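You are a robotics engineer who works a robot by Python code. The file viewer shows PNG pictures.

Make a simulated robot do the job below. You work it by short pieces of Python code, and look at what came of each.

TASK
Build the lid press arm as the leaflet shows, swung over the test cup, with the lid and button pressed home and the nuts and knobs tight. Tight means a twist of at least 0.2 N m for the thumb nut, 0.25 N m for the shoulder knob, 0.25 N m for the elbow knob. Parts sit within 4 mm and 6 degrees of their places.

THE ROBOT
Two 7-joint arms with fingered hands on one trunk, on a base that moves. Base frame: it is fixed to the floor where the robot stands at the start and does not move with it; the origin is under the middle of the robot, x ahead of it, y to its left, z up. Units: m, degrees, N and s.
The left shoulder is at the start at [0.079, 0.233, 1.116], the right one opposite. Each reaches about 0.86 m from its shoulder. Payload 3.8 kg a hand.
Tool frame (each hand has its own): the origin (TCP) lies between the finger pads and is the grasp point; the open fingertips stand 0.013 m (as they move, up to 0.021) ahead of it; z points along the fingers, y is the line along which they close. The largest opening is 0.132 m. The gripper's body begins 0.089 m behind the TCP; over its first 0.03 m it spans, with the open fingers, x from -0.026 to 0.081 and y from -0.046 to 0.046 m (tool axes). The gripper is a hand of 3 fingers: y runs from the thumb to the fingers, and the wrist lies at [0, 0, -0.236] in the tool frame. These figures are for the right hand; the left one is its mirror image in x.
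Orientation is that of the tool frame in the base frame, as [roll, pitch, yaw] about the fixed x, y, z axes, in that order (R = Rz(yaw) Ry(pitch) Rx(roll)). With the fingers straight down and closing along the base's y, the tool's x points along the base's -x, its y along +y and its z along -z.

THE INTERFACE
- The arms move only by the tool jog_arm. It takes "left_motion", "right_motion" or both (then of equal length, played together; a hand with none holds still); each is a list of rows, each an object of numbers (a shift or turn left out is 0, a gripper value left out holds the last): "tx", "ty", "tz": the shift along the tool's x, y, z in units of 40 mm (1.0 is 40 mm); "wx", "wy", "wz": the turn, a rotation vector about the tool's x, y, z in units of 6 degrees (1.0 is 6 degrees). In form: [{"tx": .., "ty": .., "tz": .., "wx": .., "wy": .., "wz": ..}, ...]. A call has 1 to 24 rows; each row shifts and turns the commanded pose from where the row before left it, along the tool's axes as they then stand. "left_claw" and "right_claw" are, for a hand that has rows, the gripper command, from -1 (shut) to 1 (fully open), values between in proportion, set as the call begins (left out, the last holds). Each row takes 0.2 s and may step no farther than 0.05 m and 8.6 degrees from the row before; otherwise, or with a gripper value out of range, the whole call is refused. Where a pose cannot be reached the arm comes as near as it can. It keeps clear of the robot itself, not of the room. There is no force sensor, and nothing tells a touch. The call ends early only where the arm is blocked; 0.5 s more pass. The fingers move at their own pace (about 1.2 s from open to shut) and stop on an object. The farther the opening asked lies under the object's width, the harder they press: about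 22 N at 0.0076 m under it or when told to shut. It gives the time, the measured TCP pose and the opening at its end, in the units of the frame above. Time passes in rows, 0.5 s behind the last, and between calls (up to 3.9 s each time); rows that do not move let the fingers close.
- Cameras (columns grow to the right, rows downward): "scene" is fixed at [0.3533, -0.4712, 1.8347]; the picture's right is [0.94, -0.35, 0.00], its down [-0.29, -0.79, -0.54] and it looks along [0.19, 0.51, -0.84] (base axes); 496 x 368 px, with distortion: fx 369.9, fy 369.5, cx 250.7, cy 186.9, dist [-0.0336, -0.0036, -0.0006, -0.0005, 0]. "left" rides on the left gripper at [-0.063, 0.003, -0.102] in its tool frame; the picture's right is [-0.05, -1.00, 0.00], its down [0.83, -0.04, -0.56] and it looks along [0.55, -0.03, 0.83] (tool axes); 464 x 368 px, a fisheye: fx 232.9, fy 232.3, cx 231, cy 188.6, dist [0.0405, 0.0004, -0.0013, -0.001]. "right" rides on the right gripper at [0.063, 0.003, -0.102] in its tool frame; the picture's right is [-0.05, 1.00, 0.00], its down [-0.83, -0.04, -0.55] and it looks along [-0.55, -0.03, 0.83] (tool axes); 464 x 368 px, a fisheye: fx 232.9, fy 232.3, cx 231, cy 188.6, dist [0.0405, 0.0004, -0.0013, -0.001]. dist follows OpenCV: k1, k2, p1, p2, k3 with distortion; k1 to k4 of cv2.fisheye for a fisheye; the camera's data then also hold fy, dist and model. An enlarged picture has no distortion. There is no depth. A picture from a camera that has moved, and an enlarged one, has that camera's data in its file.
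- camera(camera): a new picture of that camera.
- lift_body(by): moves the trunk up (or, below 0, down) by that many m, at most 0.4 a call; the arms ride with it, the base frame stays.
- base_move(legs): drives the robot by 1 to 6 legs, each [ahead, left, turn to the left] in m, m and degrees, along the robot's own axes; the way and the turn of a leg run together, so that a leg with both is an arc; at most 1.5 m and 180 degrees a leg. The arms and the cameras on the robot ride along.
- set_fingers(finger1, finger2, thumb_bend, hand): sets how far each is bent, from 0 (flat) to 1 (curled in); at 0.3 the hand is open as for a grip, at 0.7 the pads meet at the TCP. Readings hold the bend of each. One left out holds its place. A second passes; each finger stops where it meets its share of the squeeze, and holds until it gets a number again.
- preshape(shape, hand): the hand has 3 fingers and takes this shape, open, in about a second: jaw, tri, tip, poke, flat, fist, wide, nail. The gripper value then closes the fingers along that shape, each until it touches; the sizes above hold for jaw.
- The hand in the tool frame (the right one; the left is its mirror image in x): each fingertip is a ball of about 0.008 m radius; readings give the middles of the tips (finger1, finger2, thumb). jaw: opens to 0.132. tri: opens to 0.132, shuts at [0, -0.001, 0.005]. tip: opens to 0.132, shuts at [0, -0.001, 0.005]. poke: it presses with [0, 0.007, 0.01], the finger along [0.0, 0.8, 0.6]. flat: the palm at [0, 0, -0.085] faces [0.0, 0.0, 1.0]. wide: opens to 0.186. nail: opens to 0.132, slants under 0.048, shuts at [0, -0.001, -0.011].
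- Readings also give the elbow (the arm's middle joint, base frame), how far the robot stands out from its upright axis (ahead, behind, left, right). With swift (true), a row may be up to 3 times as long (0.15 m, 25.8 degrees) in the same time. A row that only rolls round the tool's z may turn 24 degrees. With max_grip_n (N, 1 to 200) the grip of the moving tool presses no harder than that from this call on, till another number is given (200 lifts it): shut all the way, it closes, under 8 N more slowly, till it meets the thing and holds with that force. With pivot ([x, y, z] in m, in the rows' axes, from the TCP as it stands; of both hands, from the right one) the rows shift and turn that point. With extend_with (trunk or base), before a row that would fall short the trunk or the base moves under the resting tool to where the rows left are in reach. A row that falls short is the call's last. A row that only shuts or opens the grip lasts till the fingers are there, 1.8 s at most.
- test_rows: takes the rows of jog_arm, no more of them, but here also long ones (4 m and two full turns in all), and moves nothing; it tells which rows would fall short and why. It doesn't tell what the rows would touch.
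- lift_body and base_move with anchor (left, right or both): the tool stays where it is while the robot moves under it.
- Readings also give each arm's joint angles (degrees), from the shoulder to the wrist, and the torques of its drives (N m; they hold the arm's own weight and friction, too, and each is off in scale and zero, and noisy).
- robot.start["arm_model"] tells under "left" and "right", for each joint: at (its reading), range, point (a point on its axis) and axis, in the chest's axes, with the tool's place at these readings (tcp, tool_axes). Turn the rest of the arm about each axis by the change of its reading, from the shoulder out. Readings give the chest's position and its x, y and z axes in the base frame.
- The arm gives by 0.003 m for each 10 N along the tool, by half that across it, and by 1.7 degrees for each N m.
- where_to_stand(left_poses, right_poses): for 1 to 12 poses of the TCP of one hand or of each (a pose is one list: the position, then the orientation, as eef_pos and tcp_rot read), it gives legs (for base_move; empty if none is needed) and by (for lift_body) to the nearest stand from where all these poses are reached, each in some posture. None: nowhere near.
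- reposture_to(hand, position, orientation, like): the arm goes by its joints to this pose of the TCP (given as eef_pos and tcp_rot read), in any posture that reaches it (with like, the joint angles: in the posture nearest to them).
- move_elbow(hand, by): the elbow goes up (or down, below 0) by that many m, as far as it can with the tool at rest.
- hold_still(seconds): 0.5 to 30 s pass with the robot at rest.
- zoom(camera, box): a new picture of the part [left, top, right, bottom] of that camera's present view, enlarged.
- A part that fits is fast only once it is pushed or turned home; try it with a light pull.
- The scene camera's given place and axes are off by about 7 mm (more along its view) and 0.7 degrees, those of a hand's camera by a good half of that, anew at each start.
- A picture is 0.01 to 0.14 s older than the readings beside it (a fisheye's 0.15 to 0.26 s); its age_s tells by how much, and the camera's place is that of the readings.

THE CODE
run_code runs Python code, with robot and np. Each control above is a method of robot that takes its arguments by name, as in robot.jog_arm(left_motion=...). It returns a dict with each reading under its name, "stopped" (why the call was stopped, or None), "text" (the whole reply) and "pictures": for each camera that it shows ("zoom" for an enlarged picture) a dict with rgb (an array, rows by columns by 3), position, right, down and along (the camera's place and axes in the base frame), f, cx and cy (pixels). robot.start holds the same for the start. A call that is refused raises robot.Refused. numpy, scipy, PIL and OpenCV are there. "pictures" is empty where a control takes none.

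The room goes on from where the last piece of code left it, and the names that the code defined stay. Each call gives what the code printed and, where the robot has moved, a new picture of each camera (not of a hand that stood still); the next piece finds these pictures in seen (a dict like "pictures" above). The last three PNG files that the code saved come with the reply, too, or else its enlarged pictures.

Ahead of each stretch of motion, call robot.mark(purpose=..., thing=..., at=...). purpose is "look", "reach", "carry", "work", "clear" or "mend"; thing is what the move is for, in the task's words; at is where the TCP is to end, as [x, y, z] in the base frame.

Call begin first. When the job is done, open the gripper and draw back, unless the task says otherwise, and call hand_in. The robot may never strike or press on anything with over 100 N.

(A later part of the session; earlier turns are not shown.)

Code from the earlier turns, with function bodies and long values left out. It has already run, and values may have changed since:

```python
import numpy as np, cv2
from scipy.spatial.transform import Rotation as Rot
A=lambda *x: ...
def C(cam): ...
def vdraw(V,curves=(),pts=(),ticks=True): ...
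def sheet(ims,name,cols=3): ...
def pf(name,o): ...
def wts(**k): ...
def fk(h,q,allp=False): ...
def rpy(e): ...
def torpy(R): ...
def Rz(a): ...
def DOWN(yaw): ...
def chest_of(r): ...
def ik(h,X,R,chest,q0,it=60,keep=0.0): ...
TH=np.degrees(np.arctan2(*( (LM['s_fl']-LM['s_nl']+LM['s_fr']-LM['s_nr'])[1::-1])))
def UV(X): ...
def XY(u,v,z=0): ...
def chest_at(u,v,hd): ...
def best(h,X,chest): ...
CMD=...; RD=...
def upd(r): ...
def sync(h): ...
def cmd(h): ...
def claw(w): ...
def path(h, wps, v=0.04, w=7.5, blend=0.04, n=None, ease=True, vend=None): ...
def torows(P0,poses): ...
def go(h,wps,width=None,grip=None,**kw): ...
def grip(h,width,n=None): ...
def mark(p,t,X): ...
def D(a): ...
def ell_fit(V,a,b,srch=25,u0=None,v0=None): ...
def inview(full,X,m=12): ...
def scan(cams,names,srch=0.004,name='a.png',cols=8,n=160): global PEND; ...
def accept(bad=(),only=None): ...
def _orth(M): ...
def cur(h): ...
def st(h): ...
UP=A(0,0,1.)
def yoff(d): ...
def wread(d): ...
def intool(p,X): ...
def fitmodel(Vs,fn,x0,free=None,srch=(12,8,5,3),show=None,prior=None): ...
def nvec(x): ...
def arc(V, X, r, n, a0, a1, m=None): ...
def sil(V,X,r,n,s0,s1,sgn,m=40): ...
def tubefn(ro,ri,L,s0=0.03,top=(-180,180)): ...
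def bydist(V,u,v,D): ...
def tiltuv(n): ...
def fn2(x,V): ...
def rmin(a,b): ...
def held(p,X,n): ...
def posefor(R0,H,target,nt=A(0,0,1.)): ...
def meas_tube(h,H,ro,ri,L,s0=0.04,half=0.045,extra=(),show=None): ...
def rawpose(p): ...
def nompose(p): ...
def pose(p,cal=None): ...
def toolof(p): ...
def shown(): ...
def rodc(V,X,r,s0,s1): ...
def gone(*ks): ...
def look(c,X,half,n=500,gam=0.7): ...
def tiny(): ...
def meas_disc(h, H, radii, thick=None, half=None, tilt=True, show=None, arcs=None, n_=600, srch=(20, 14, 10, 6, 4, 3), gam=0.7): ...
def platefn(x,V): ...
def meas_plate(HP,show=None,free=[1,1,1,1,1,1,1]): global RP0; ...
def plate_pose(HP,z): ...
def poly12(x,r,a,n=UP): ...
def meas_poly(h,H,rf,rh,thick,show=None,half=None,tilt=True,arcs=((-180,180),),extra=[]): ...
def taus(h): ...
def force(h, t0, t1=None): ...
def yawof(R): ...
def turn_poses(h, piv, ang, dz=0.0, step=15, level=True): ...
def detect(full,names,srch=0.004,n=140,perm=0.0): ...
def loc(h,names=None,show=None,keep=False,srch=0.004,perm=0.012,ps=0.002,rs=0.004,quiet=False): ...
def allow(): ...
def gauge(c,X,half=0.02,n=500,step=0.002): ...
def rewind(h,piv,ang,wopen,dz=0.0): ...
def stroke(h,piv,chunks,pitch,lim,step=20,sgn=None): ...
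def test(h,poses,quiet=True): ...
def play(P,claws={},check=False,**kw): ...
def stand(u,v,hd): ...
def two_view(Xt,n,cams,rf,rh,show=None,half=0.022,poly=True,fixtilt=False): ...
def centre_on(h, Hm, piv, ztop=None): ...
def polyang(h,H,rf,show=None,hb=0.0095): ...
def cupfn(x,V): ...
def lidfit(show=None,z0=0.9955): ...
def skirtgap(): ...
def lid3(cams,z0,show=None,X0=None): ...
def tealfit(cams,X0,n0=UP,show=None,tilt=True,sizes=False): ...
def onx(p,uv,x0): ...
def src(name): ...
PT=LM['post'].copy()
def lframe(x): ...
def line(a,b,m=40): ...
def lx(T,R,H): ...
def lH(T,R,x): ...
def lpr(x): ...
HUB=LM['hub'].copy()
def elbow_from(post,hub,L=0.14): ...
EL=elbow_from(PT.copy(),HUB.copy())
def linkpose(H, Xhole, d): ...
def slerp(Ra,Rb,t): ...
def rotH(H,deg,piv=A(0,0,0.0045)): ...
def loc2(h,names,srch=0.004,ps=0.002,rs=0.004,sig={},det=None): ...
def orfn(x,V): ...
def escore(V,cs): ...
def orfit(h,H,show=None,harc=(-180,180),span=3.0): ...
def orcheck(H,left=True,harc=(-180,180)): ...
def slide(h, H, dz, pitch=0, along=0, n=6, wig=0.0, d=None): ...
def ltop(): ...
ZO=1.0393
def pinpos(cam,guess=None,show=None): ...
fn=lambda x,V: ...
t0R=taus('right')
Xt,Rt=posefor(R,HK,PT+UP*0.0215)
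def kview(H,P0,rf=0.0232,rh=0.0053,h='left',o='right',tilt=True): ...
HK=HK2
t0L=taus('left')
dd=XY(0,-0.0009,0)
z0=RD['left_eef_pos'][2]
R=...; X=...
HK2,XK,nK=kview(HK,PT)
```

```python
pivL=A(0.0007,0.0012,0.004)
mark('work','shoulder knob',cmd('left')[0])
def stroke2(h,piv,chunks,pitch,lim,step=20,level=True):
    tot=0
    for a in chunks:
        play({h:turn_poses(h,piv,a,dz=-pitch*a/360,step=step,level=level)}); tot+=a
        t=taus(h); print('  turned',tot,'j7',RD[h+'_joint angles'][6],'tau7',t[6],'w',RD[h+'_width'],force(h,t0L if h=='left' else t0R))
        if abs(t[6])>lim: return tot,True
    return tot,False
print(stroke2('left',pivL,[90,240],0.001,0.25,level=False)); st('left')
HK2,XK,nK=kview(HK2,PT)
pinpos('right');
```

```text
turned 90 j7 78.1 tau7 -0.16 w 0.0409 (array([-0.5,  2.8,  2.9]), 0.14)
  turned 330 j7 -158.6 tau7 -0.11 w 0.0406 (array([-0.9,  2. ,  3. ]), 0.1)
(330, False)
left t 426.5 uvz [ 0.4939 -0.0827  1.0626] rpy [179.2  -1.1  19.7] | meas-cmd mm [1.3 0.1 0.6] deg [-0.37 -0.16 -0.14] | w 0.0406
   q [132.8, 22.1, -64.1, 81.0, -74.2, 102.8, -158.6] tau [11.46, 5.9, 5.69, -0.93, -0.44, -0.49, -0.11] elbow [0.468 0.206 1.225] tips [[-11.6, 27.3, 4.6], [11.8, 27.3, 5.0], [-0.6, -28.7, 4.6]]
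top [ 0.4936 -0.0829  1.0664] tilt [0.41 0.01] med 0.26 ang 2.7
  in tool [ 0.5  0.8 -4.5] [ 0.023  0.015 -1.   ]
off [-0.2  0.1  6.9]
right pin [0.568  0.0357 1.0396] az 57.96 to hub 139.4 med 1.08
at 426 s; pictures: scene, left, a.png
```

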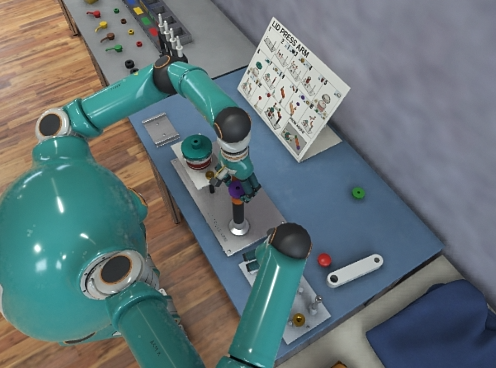

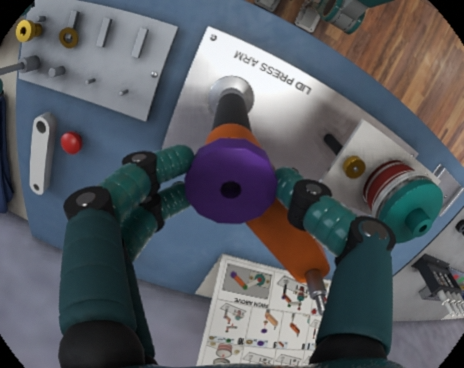

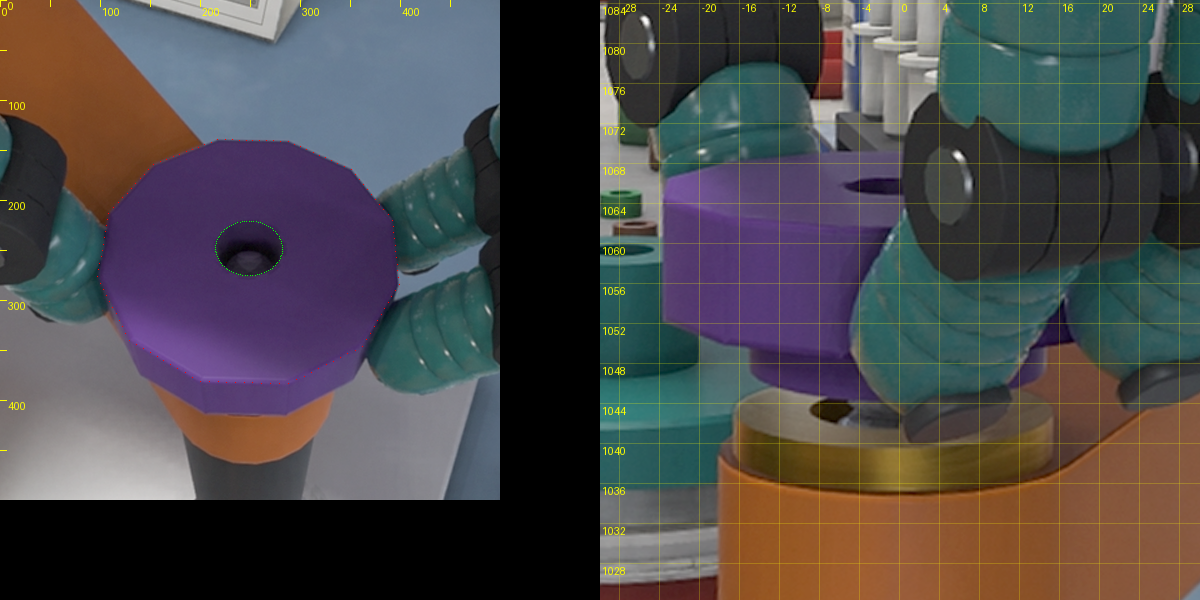

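```python
def pinpos(cam,az=57.7,show=None,zo=1.0378):
    a=np.radians(az+TH)
    def P(x): return A(PT[0]+0.14*np.cos(x[0]),PT[1]+0.14*np.sin(x[0]),zo)
    V=look(cam,P([a])+UP*0.022,0.035,n=600)
    def fn(x,V):
        Pn=P(x); n=UP
        return [sil(V,Pn+n*0.022,x[1],n,0,0.016,1),sil(V,Pn+n*0.022,x[1],n,0,0.016,-1)]
    x,m=fitmodel([V],fn,[a,0.008],srch=(20,12,8,5,3),show=show)
    Pn=P(x); print(cam,'pin',UV(Pn),'az %.2f'%(np.degrees(x[0])-TH),'r %.2f'%(x[1]*1000),'to hub %.1f'%(np.linalg.norm((Pn-HUB)[:2])*1000),'med %.2f'%m); return Pn
sh=[]; pinpos('right',show=sh); pinpos('left',show=sh)
def regrip(h,piv,ang,wopen,dz,N):
    rewind(h,piv,ang,wopen,dz)
    play({h:[cmd(h)]},{h:-1},max_grip_n=N)
regrip('left',pivL,330,0.058,0.0022,10); st('left')
t0L=taus('left')
HK2,XK,nK=kview((A(0.0007,0.0012,-0.002),A(0,0,-1.)),PT)
print(stroke2('left',pivL,[330],0.0015,0.25))
HK2,XK,nK=kview(HK2,PT)
pinpos('right',show=sh)
sheet(sh,'b.png')
```

```text
right pin [0.5693 0.0349 1.0378] az 57.36 r 9.34 to hub 140.8 med 0.92
left pin [0.5685 0.0354 1.0378] az 57.72 r 7.89 to hub 139.9 med 0.34
left t 432.1 uvz [ 0.4952 -0.0822  1.0626] rpy [-179.8    0.1  -10.4] | meas-cmd mm [ 1.9  0.2 -1.6] deg [ 0.25  0.05 -0.22] | w 0.0404
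   q [159.4, 24.3, -105.2, 80.0, -38.8, 77.0, 153.3] tau [11.81, 9.62, 4.61, -3.12, 0.11, -0.11, -0.06] elbow [0.392 0.192 1.342] tips [[-11.6, 26.9, 4.6], [12.4, 28.3, 5.0], [0.1, -29.3, 3.9]]
top [ 0.4938 -0.0827  1.0663] tilt [ 0.46 -0.06] med 0.25 ang 1.2
  in tool [ 0.1  1.  -4.3] [ 0.007 -0.003 -1.   ]
off [0.  0.3 6.8]
  turned 330 j7 -159.1 tau7 -0.04 w 0.039 (array([ 1. ,  1.7, -4.1]), 0.01)
(330, False)
top [ 0.4939 -0.0829  1.0651] tilt [ 0.33 -0.25] med 0.26 ang 4.3
  in tool [ 0.1  0.8 -4. ] [ 0.002  0.005 -1.   ]
off [0.1 0.1 5.7]
right pin [0.5691 0.035  1.0378] az 57.44 r 7.77 to hub 140.6 med 0.50
at 436 s; pictures: scene, a.png, b.png
```

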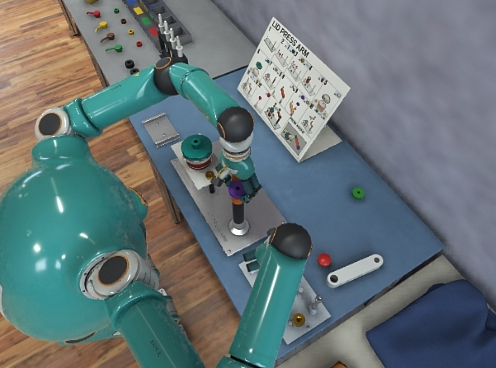

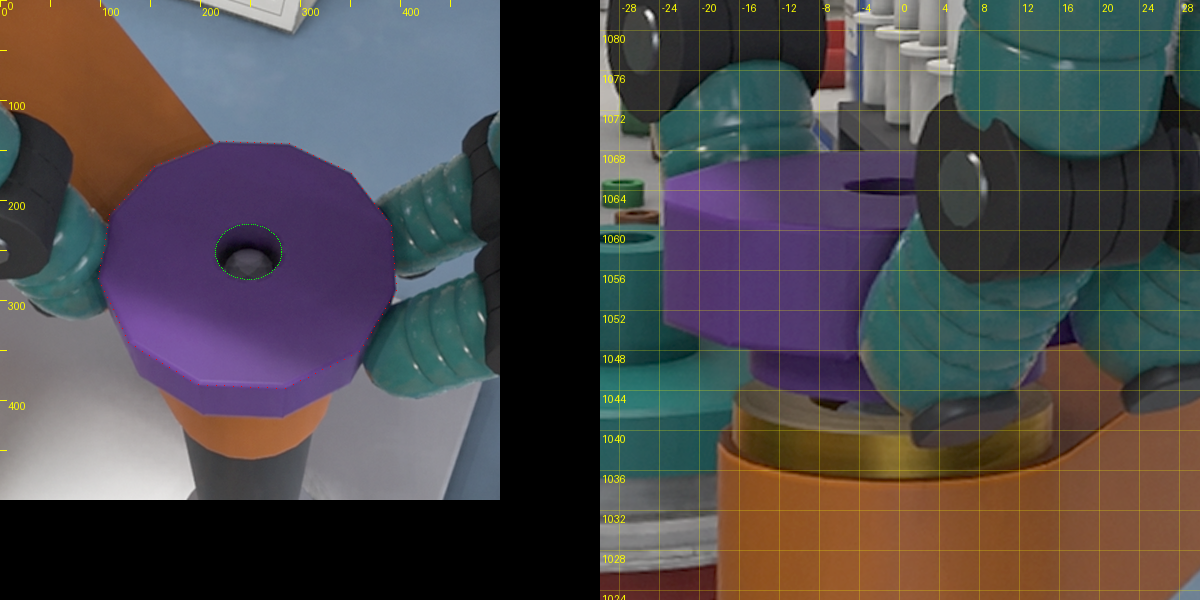

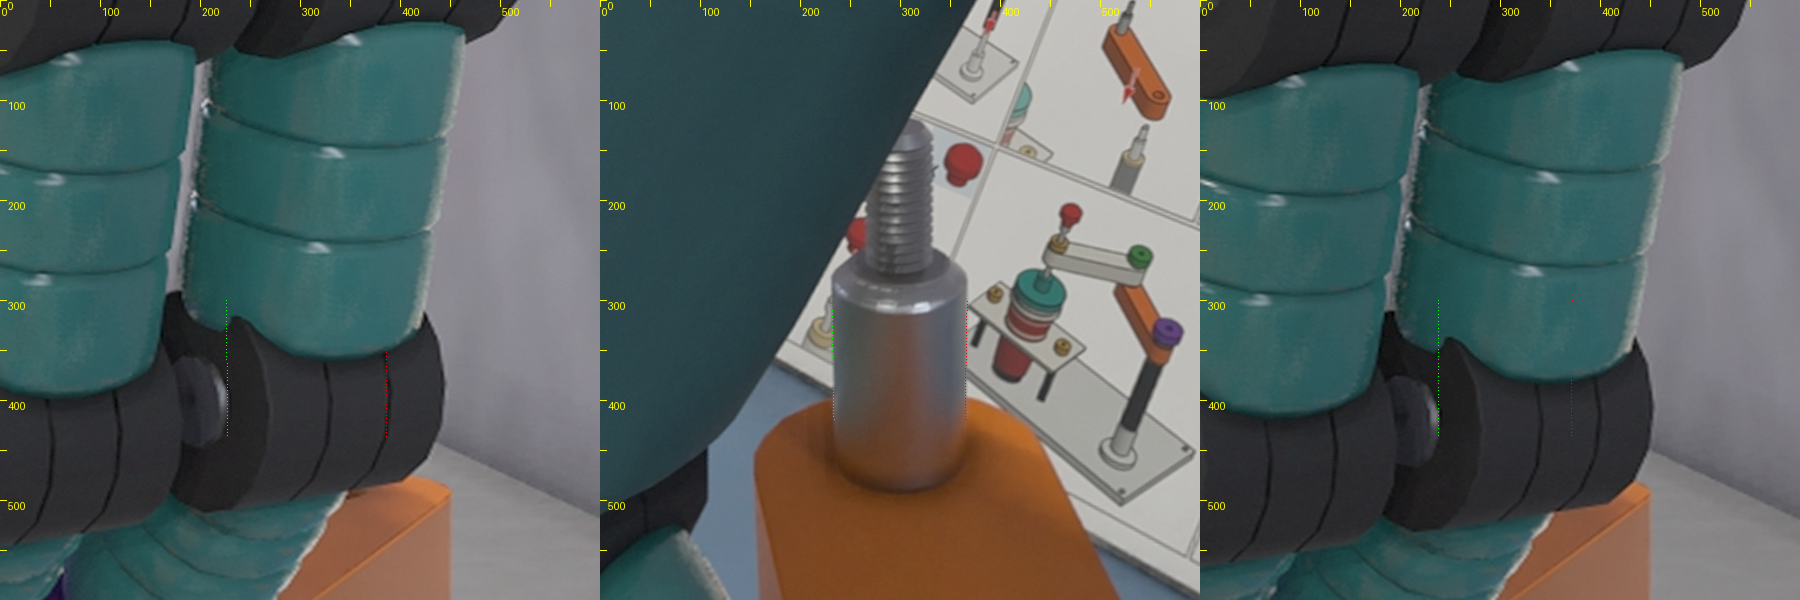

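```python
pivL=A(0.0002,0.001,0.004)
regrip('left',pivL,330,0.058,0.0015,12)
t0L=taus('left')
loc('right',keep=False,quiet=True); sh=[]; pinpos('right',show=sh); sh.append(gauge('right',A(PT[0],PT[1],1.05),half=0.03,n=600,step=0.002))
print(stroke2('left',pivL,[330],0.0015,0.25))
HK2,XK,nK=kview((A(0.0002,0.001,-0.003),A(0,0,-1.)),PT)
pinpos('left',show=sh)
sheet(sh,'b.png')
```

```text
right pin [0.5685 0.0354 1.0378] az 57.74 r 8.00 to hub 139.9 med 0.37
  turned 330 j7 -158.8 tau7 -0.05 w 0.0381 (array([ 1.5,  0.2, -2.2]), 0.02)
(330, False)
top [ 0.4938 -0.0826  1.0635] tilt [ 0.36 -0.13] med 0.26 ang 4.8
  in tool [-0.2  0.9 -3.4] [ 0.003  0.01  -1.   ]
off [0.  0.4 4. ]
left pin [0.5684 0.0354 1.0378] az 57.77 r 7.89 to hub 139.8 med 0.26
at 446 s; pictures: scene, a.png, b.png
```

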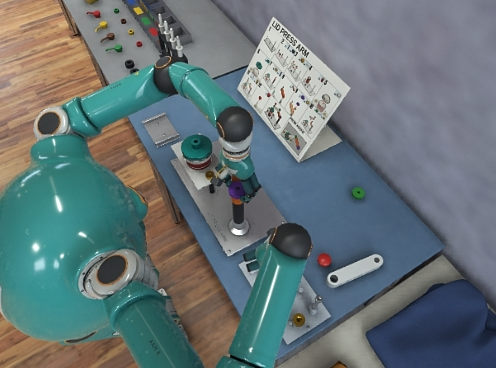

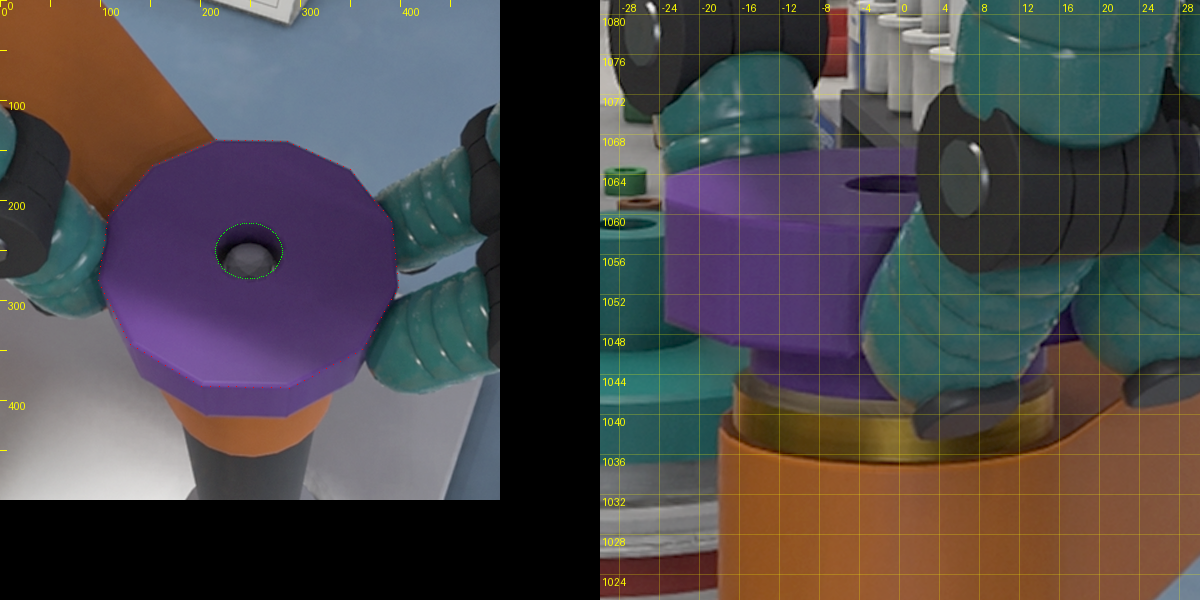

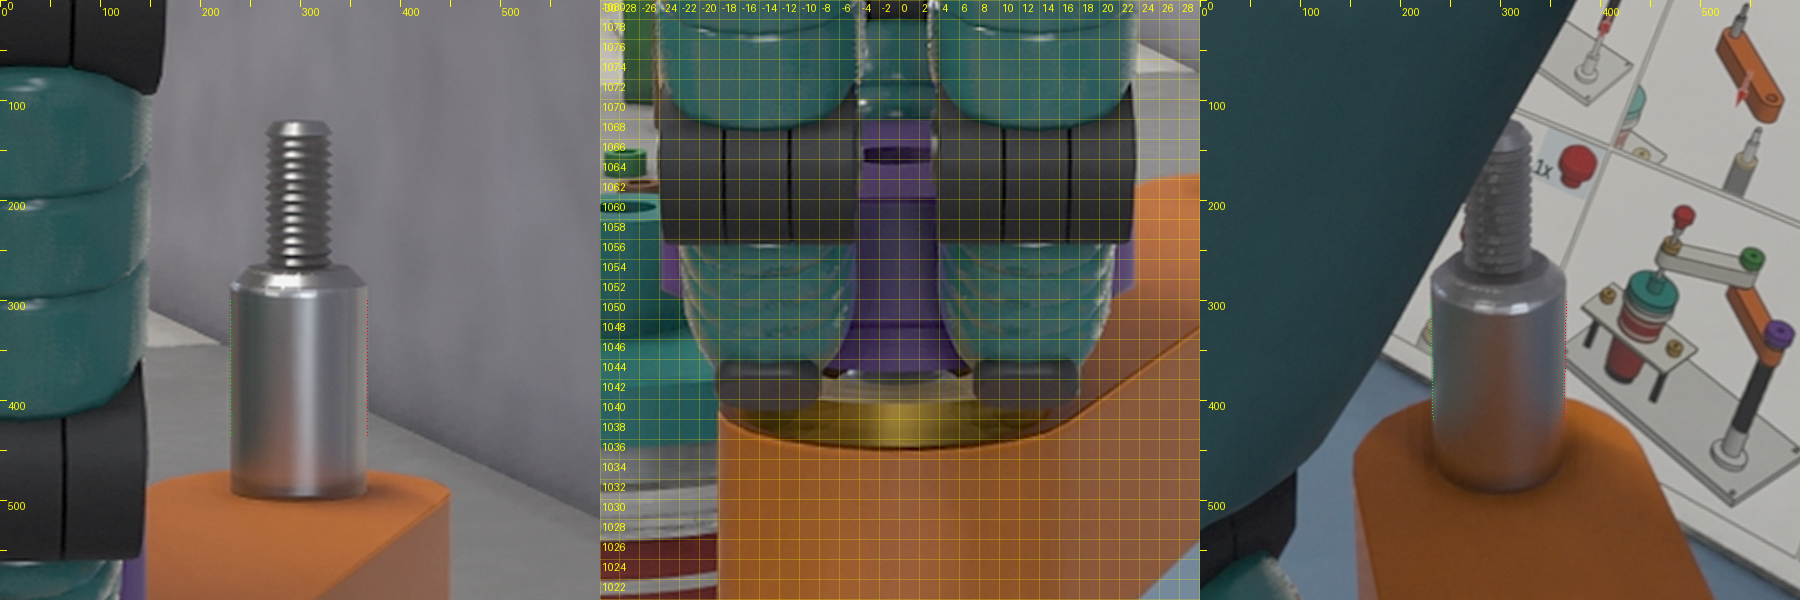

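```python
regrip('left',pivL,330,0.058,0.0012,17)
t0L=taus('left'); st('left')
def armview():
    loc('right',keep=False,quiet=True)
    g=A(EL[0],EL[1],1.045); V=look('right',g,0.045,n=450)
    Pn=A(EL[0],EL[1],1.0378)
    return vdraw(V,[sil(V,Pn+UP*0.022,0.008,UP,0,0.02,1),sil(V,Pn+UP*0.022,0.008,UP,0,0.02,-1),sil(V,Pn,0.018,UP,0,0.024,1)],ticks=False)
sh=[armview()]
print(stroke2('left',pivL,[210],0.0015,0.2)); sh.append(armview())
sh.append(gauge('right',A(PT[0],PT[1],1.05),half=0.0225,n=450,step=0.002))
sheet(sh,'a.png')
```

```text
left t 451.9 uvz [ 0.4958 -0.0833  1.0632] rpy [179.9   0.1 -10.2] | meas-cmd mm [ 2.6 -0.7 -1. ] deg [-0.04  0.08 -0.01] | w 0.0392
   q [159.0, 24.4, -104.8, 80.0, -39.1, 76.9, 153.6] tau [13.2, 8.63, 6.28, -3.64, 0.37, -0.31, 0.0] elbow [0.395 0.194 1.344] tips [[-11.9, 26.4, 4.8], [12.0, 25.7, 5.3], [-0.4, -28.9, 3.5]]
  turned 210 j7 -40.9 tau7 -0.15 w 0.0386 (array([-1.7,  2.5, -0.9]), 0.19)
(210, False)
at 455 s; pictures: scene, left, a.png
```

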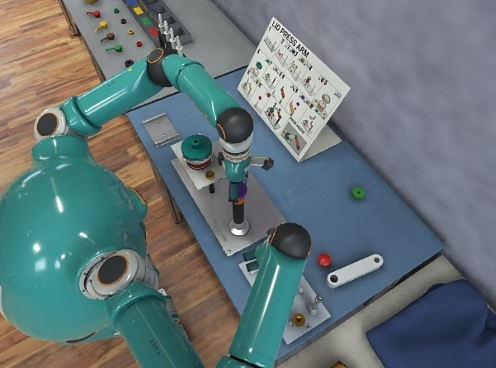

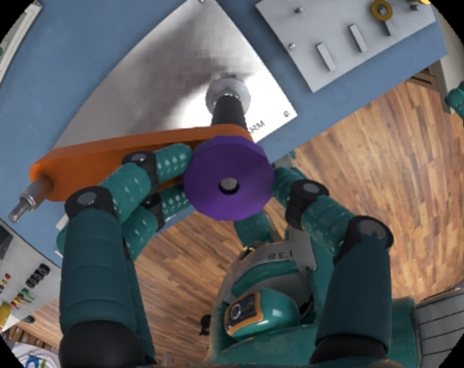

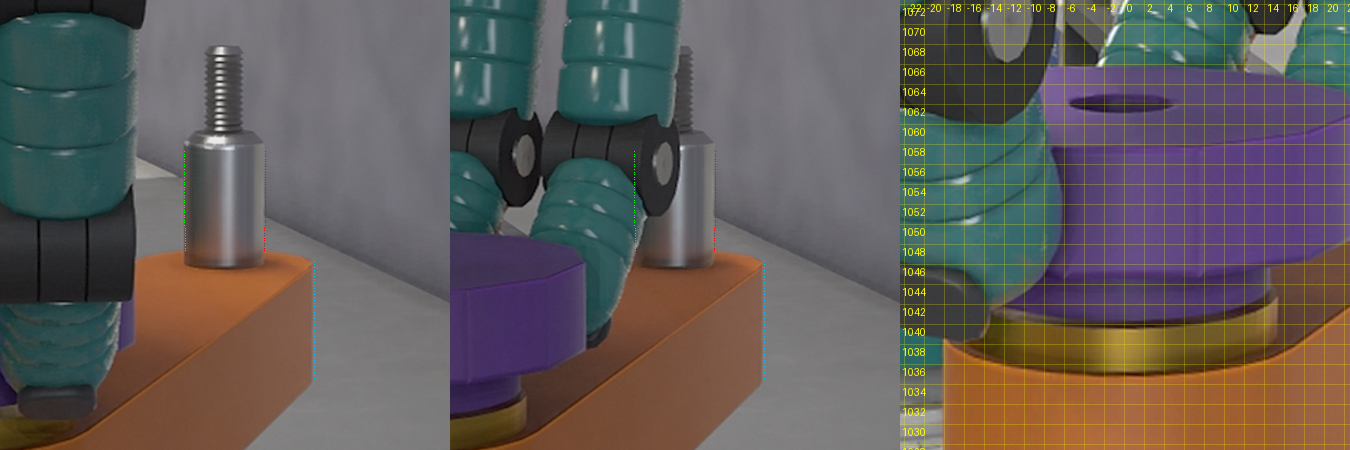

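```python
def armedge(cam='right',az=57.7):
    loc(cam,keep=False,quiet=True)
    a=np.radians(az+TH)
    def P(x): return A(PT[0]+0.14*np.cos(x[0]),PT[1]+0.14*np.sin(x[0]),1.0378)
    V=look(cam,P([a])+UP*0.007,0.045,n=450)
    fn=lambda x,V:[sil(V,P(x),0.0178,UP,0.002,0.02,1)]
    x,m=fitmodel([V],fn,[a],srch=(25,12,8,5,3))
    return np.degrees(x[0])-TH,vdraw(V,fn(x,V),ticks=False)
a0,im=armedge(); print(a0); sh=[im]
for k in range(4):
    tot,hit=stroke2('left',pivL,[30],0.0015,0.28,step=15)
    a1,im=armedge(); sh.append(im); print('   arm az %.2f'%a1)
    if hit or abs(a1-a0)>0.35: break
sheet(sh,'a.png',5)
```

```text
57.77790983206618
  turned 30 j7 -69.7 tau7 -0.13 w 0.0386 (array([-1. ,  2.6, -0.6]), 0.18)
   arm az 57.76
  turned 30 j7 -99.2 tau7 -0.13 w 0.0385 (array([-0.1,  3.3, -0.5]), 0.16)
   arm az 57.79
  turned 30 j7 -129.3 tau7 -0.1 w 0.0382 (array([-0.7,  2. , -2.6]), 0.14)
   arm az 57.74
  turned 30 j7 -158.9 tau7 -0.1 w 0.0382 (array([0.1, 1.8, 0. ]), 0.13)
   arm az 57.82
at 458 s; pictures: scene, left
```

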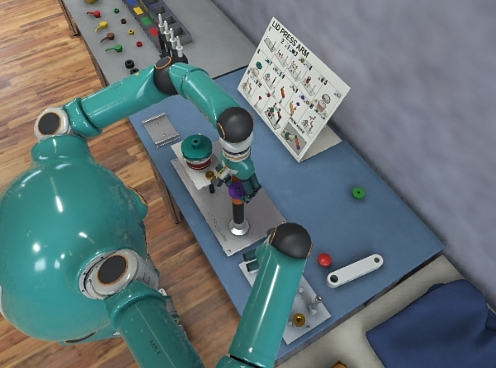

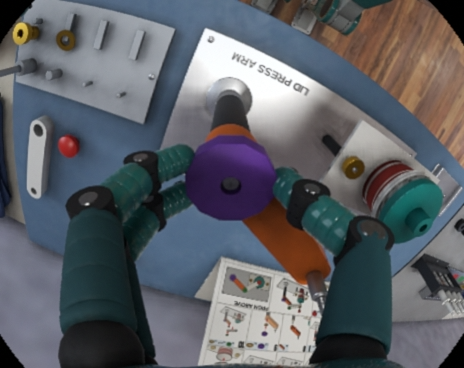

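```python
HK2,XK,nK=kview((A(0.0002,0.001,-0.003),A(0,0,-1.)),PT)
sheet([gauge('right',A(PT[0],PT[1],1.042)-XY(0.012,0,0),half=0.01,n=600,step=0.001)],'b.png')
```

```text
top [ 0.4937 -0.0829  1.0622] tilt [ 0.31 -0.27] med 0.29 ang 4.0
  in tool [-0.3  0.8 -2.2] [ 0.005  0.006 -1.   ]
off [-0.1  0.1  2.7]
at 458 s; pictures: a.png, b.png
```

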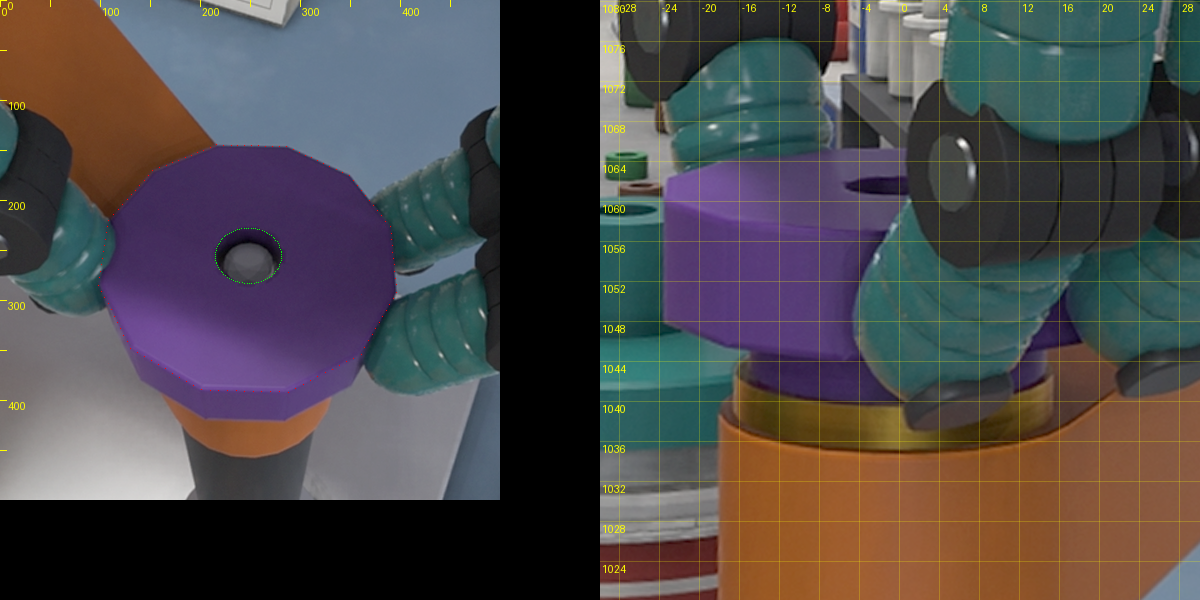

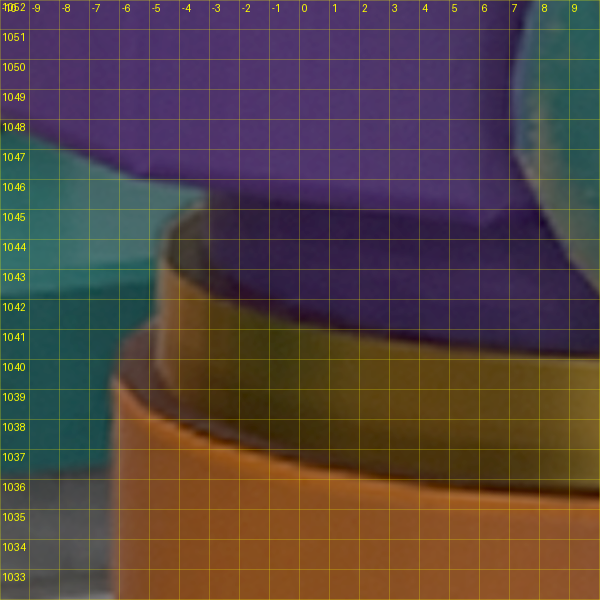

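```python
pivL=A(-0.0002,0.0009,0.004)
regrip('left',pivL,240,0.058,-0.0008,18)
t0L=taus('left'); st('left')
a0,im=armedge(); print(a0); sh=[im]
for k in range(7):
    tot,hit=stroke2('left',pivL,[20],0.0015,0.33,step=10)
    a1,im=armedge(); sh.append(im); print('   arm az %.2f'%a1)
    if hit or abs(a1-a0)>0.4: break
sheet(sh,'a.png',4)
```

```text
left t 463.6 uvz [ 0.4953 -0.0843  1.0582] rpy [-179.9    0.1 -100.1] | meas-cmd mm [ 1.7 -0.3 -3.9] deg [ 0.12 -0.13  0.12] | w 0.0397
   q [151.7, 25.4, -94.2, 80.0, -49.4, 82.5, 70.0] tau [12.42, 8.02, 5.96, -2.89, 0.1, 0.07, -0.06] elbow [0.423 0.204 1.318] tips [[-12.1, 27.0, 4.8], [12.2, 27.2, 4.7], [0.4, -28.4, 3.7]]
57.81602208637667
  turned 20 j7 52.1 tau7 -0.05 w 0.0394 (array([-0.6, -0.4, -4.6]), 0.0)
   arm az 57.78
  turned 20 j7 33.5 tau7 -0.13 w 0.0393 (array([-1.6, -0.1, -5.3]), 0.09)
   arm az 57.73
  turned 20 j7 14.5 tau7 -0.13 w 0.0393 (array([-2. ,  0.3, -3. ]), 0.1)
   arm az 57.52
  turned 20 j7 -4.1 tau7 -0.15 w 0.0392 (array([-1.9,  0.6, -6.1]), 0.12)
   arm az 57.40
at 467 s; pictures: scene, left, a.png
```

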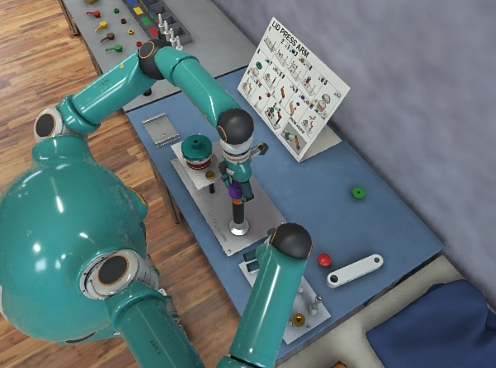

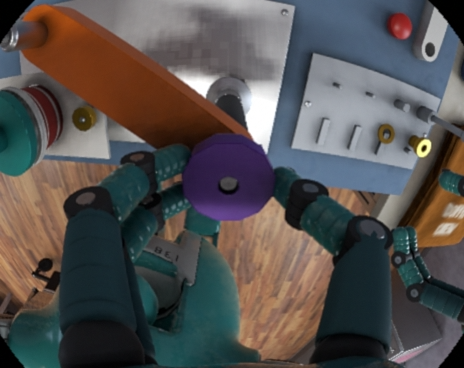

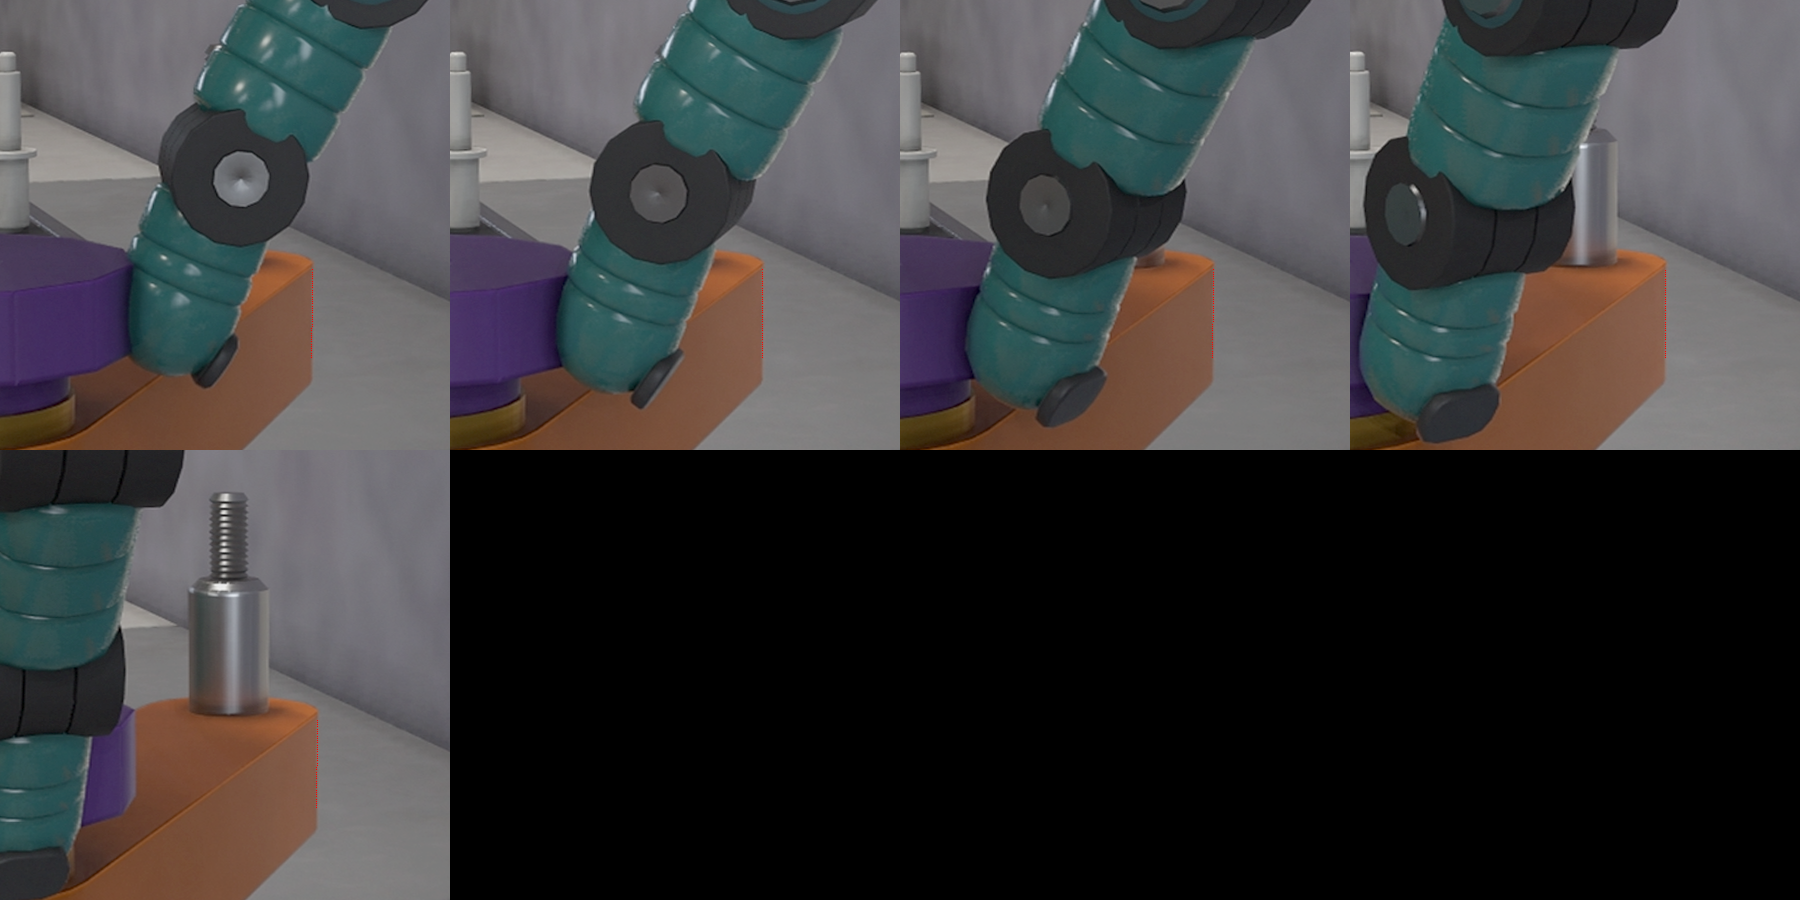

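```python
X,R=cmd('left'); CMD['left']=(X,R)
sh=[]
first=True
for k in range(6):
    P=turn_poses('left',pivL,20,dz=-0.0013 if first else -0.0001,step=10); first=False
    play({'left':P}); t=taus('left'); a1,im=armedge(); sh.append(im)
    print('j7',RD['left_joint angles'][6],'tau7',t[6],force('left',t0L),'w',RD['left_width'],'arm az %.2f'%a1)
    if abs(t[6])>0.36 or abs(a1-57.7)>1.3: break
sheet(sh,'a.png',4)
polyang('left',(A(0.0002,0.001,-0.003),A(0,0,-1.)),0.0232)
```

```text
j7 -22.8 tau7 -0.15 (array([-3.4,  1.9, -4.3]), 0.13) w 0.0392 arm az 57.02
j7 -42.3 tau7 -0.16 (array([-3. ,  2.2, -4.5]), 0.13) w 0.0392 arm az 56.37
   angle to hand 2.3, to table 3.0 [-1.5  2.1 -3.9]
at 469 s; pictures: scene, left, a.png
```

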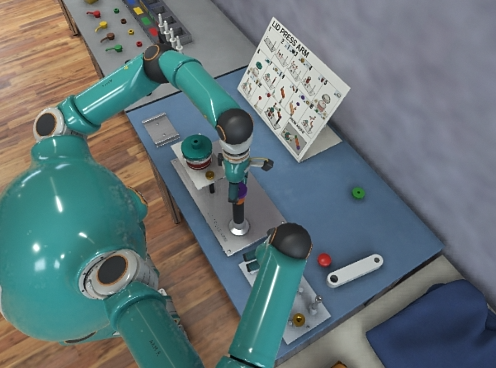

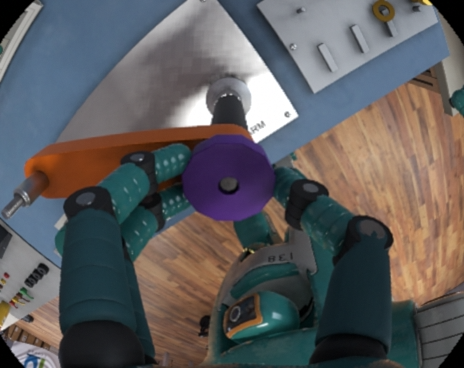

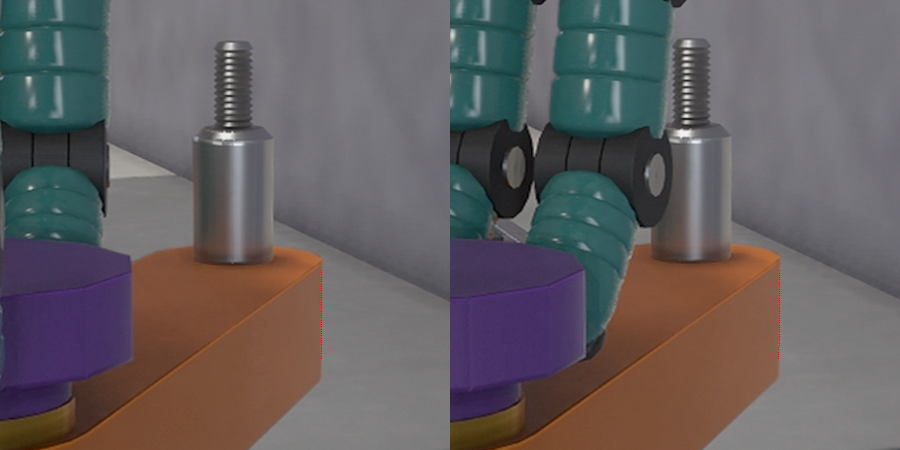

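```python
XL,RL=cmd('left'); XR,RR=cmd('right')
azN=56.4; dN=XY(np.cos(np.radians(azN)),np.sin(np.radians(azN)),0)
RhL=D(azN+180)@Rot.from_euler('y',-22,degrees=True).as_matrix()
print('left tool z',UV(RhL[:,2]).round(2))
if RhL[:,2]@dN>0: RhL=D(azN+180)@Rot.from_euler('y',22,degrees=True).as_matrix()
print('left tool z',UV(RhL[:,2]).round(2))
GhL=A(PT[0],PT[1],ZO-0.011)+dN*0.118-RhL@A(0,0,0.0045)
RkR=D(262.1); pivR=A(0,0.0008,0.004); KT=A(PT[0],PT[1],1.0613)
GkR=KT-RkR@A(0,0.0008,-0.0025)
wL=[(XL+UP*0.052,slerp(RL,RhL,0.08)),(GhL+UP*0.095+dN*0.01,slerp(RL,RhL,0.85)),(GhL+UP*0.06+dN*0.006,RhL),(GhL+UP*0.028,RhL)]
PL=path('left',wL,v=0.035,w=8,blend=0.02); n=len(PL)
wR=[(XY(0.48,-0.20,1.10),slerp(RR,RkR,0.7)),(GkR+UP*0.05,RkR),(GkR+UP*0.026,RkR)]
PR0=path('right',wR,v=0.035,blend=0.02); lag=max(0,n+2-len(PR0)); PR=[(XR,RR)]*lag+PR0; PL+=[PL[-1]]*(len(PR)-len(PL))
for a,b in zip(PR,PL): print(UV(a[0]).round(3),UV(b[0]).round(3),'%.3f'%np.linalg.norm(a[0]-b[0]),'wrists %.3f'%np.linalg.norm(a[0]-a[1][:,2]*0.2-b[0]+b[1][:,2]*0.2),'camL',UV(b[0]+b[1]@A(-0.075,0,-0.102)).round(3))
print(test('right',PR+[(GkR,RkR)]),test('left',PL+[(GhL,RhL)]))
```

```text
left tool z [ 0.21  0.31 -0.93]
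left tool z [-0.21 -0.31 -0.93]
[ 0.47  -0.27   1.035] [ 0.492 -0.084  1.069] 0.190 wrists 0.253 camL [ 0.551 -0.131  1.171]
[ 0.47  -0.27   1.035] [ 0.492 -0.084  1.095] 0.197 wrists 0.260 camL [ 0.556 -0.127  1.196]
[ 0.47  -0.27   1.035] [ 0.499 -0.074  1.113] 0.213 wrists 0.278 camL [ 0.569 -0.109  1.212]
[ 0.47  -0.27   1.035] [ 0.503 -0.068  1.115] 0.220 wrists 0.288 camL [ 0.581 -0.093  1.211]
[ 0.47  -0.27   1.035] [ 0.511 -0.057  1.116] 0.232 wrists 0.305 camL [ 0.594 -0.071  1.21 ]
[ 0.47  -0.27   1.035] [ 0.518 -0.045  1.118] 0.244 wrists 0.323 camL [ 0.606 -0.048  1.209]
[ 0.47  -0.27   1.035] [ 0.526 -0.034  1.119] 0.257 wrists 0.342 camL [ 0.616 -0.024  1.207]
[ 0.47  -0.27   1.035] [ 0.534 -0.023  1.121] 0.269 wrists 0.361 camL [0.625 0.    1.206]
[ 0.47  -0.27   1.035] [ 0.541 -0.011  1.122] 0.282 wrists 0.381 camL [0.631 0.024 1.204]
[ 0.471 -0.264  1.041] [0.549 0.    1.124] 0.288 wrists 0.389 camL [0.636 0.048 1.202]
[ 0.473 -0.246  1.057] [0.556 0.011 1.126] 0.278 wrists 0.376 camL [0.639 0.07  1.201]
[ 0.477 -0.222  1.08 ] [0.559 0.015 1.126] 0.255 wrists 0.346 camL [0.636 0.086 1.198]
[ 0.481 -0.195  1.098] [0.565 0.024 1.113] 0.235 wrists 0.320 camL [0.634 0.104 1.182]
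[ 0.485 -0.163  1.103] [0.563 0.022 1.094] 0.200 wrists 0.287 camL [0.623 0.111 1.16 ]
[ 0.489 -0.13   1.105] [0.561 0.018 1.069] 0.168 wrists 0.251 camL [0.621 0.108 1.135]
[ 0.493 -0.097  1.108] [0.56  0.017 1.06 ] 0.140 wrists 0.218 camL [0.62  0.106 1.127]
[ 0.495 -0.083  1.093] [0.56  0.017 1.06 ] 0.124 wrists 0.200 camL [0.62  0.106 1.127]
[ 0.495 -0.083  1.085] [0.56  0.017 1.06 ] 0.122 wrists 0.198 camL [0.62  0.106 1.127]
right hand would fall short: row 15, 16, 17, 18, 19 (row 15: the arm would meet the other arm; short by 0.021 m and 1.0 degrees; no clear posture reaches the last pose from here; it does with the base 0.1 m ahead and 0.0 to the left; it does with the tool turned by [2.0, -30.0, 0.0] degrees about the base axes; with extend_with the robot looks for a place from which the rows are in reach)
right fi
False True
at 469 s; pictures: scene
```

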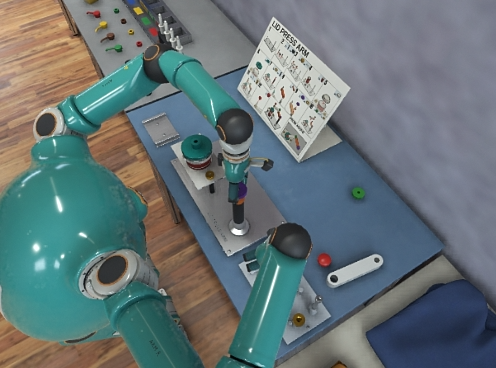

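```python
mark('clear','shoulder knob',XL+UP*0.05)
grip('left',0.058)
mark('reach','orange arm',GhL)
PL=path('left',wL,v=0.035,w=8,blend=0.02)
play({'left':PL},check=True); st('left')
loc('left',keep=False); a1,im=armedge(); print(a1)
sh=[im]; pinpos('right',az=a1,show=sh); Pn=pinpos('left',az=a1,show=sh)
p=C('left'); print(intool(p,Pn),intool(p,KT))
sheet(sh,'a.png')
```

```text
left t 474.1 uvz [0.5612 0.017  1.0575] rpy [-179.8  -21.9 -123.9] | meas-cmd mm [ 1.2  0.3 -2.9] deg [ 0.   -0.24 -0.2 ] | w 0.0569
   q [134.6, 48.0, -86.4, 84.0, -46.3, 81.0, 29.4] tau [13.56, 4.51, 6.89, -1.92, 0.3, -0.16, -0.12] elbow [0.457 0.347 1.254] tips [[-12.0, 35.8, 5.0], [11.9, 36.5, 4.7], [-0.1, -38.1, 4.1]]
loc left corr [-0.4 -1.1  1.3] [-0.    0.09  0.06] sd [0.4 0.2 0.5] s_fr:0.2 t1:0.3 whB:0.0 whS:0.0 bush:0.2 stR:0.1 
56.22424498806351
right pin [0.5716 0.0333 1.0378] az 56.21 r 8.02 to hub 143.4 med 0.25
left pin [0.5715 0.0334 1.0378] az 56.27 r 7.91 to hub 143.2 med 0.23
[-27.0511   0.9102  11.8509] [111.5993   0.8367  42.3188]
at 474 s; pictures: scene, left, a.png
```

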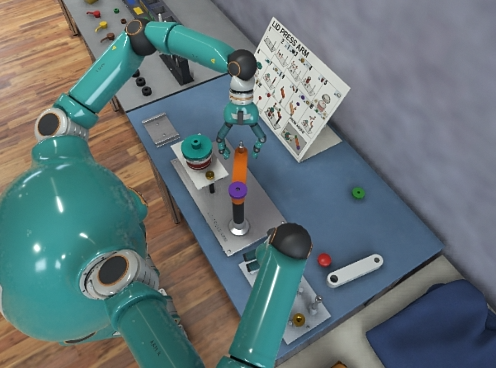

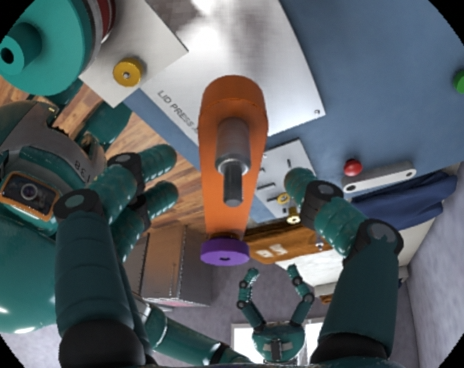

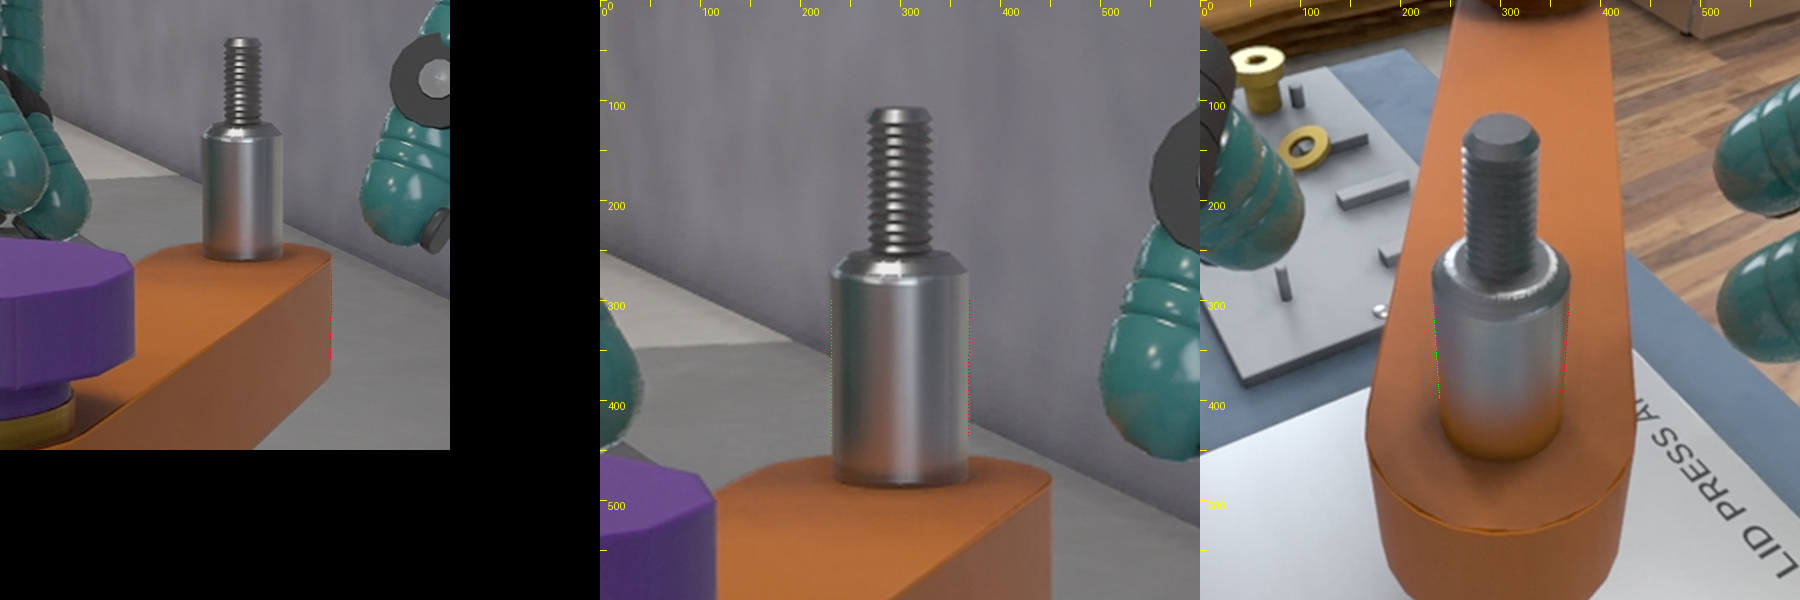

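```python
sync('left'); X,R=cmd('left')
azN=56.24; dN=XY(np.cos(np.radians(azN)),np.sin(np.radians(azN)),0)
GhL=A(PT[0],PT[1],ZO-0.0105)+dN*0.118-R@A(0,0,0.0045)
mark('reach','orange arm',GhL)
go('left',[(GhL,R)],v=0.012)
play({'left':[cmd('left')]},{'left':-1},max_grip_n=15); st('left'); t0L=taus('left')
loc('right',keep=False,quiet=True); pinpos('right',az=56.2)
def swing(h,deg,c=None,n=3):
    c=PT if c is None else c
    X,R=cmd(h); play({h:[(c+Rz(deg*i/n)@(X-c),Rz(deg*i/n)@R) for i in range(1,n+1)]})
mark('work','orange arm',GhL)
swing('left',1.5); st('left'); print(force('left',t0L))
sh=[]; loc('right',keep=False,quiet=True); pinpos('right',show=sh); loc('left',keep=False); pinpos('left',show=sh)
sheet(sh,'a.png')
```

```text
left t 476.9 uvz [0.5608 0.0164 1.0336] rpy [-179.9  -21.9 -123.9] | meas-cmd mm [ 0.5 -0.1  0.7] deg [ 0.07  0.02 -0.16] | w 0.0309
   q [132.4, 48.2, -87.1, 86.4, -48.1, 78.1, 29.6] tau [13.95, 4.72, 6.57, -1.5, 0.25, -0.16, 0.03] elbow [0.462 0.351 1.244] tips [[-11.8, 23.2, 4.5], [12.2, 24.8, 4.9], [0.0, -24.4, 4.4]]
right pin [0.5717 0.0333 1.0378] az 56.20 r 7.97 to hub 143.4 med 0.02
left t 477.9 uvz [0.5591 0.0175 1.032 ] rpy [-179.9  -21.9 -122.2] | meas-cmd mm [ 1.4 -0.7 -1. ] deg [0.05 0.01 0.1 ] | w 0.0311
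   q [132.6, 49.1, -87.3, 88.1, -48.2, 77.0, 31.8] tau [14.19, 4.95, 6.89, -1.42, 0.29, -0.15, 0.02] elbow [0.459 0.356 1.243] tips [[-11.8, 23.2, 4.5], [12.2, 24.8, 4.9], [0.0, -24.4, 4.4]]
(array([ 0.1, -0.2, -0.7]), 0.01)
right pin [0.5685 0.0354 1.0378] az 57.74 r 8.00 to hub 139.9 med 0.25
loc left corr [-0.5 -0.5 -1.1] [ 0.02  0.01 -0.35] sd [0.4 0.2 0.4] s_fr:0.0 whB:0.1 whS:0.1 bush:0.2 stR:0.1 
left pin [0.5685 0.0354 1.0378] az 57.76 r 7.91 to hub 139.8 med 0.24
at 478 s; pictures: scene, left, a.png
```

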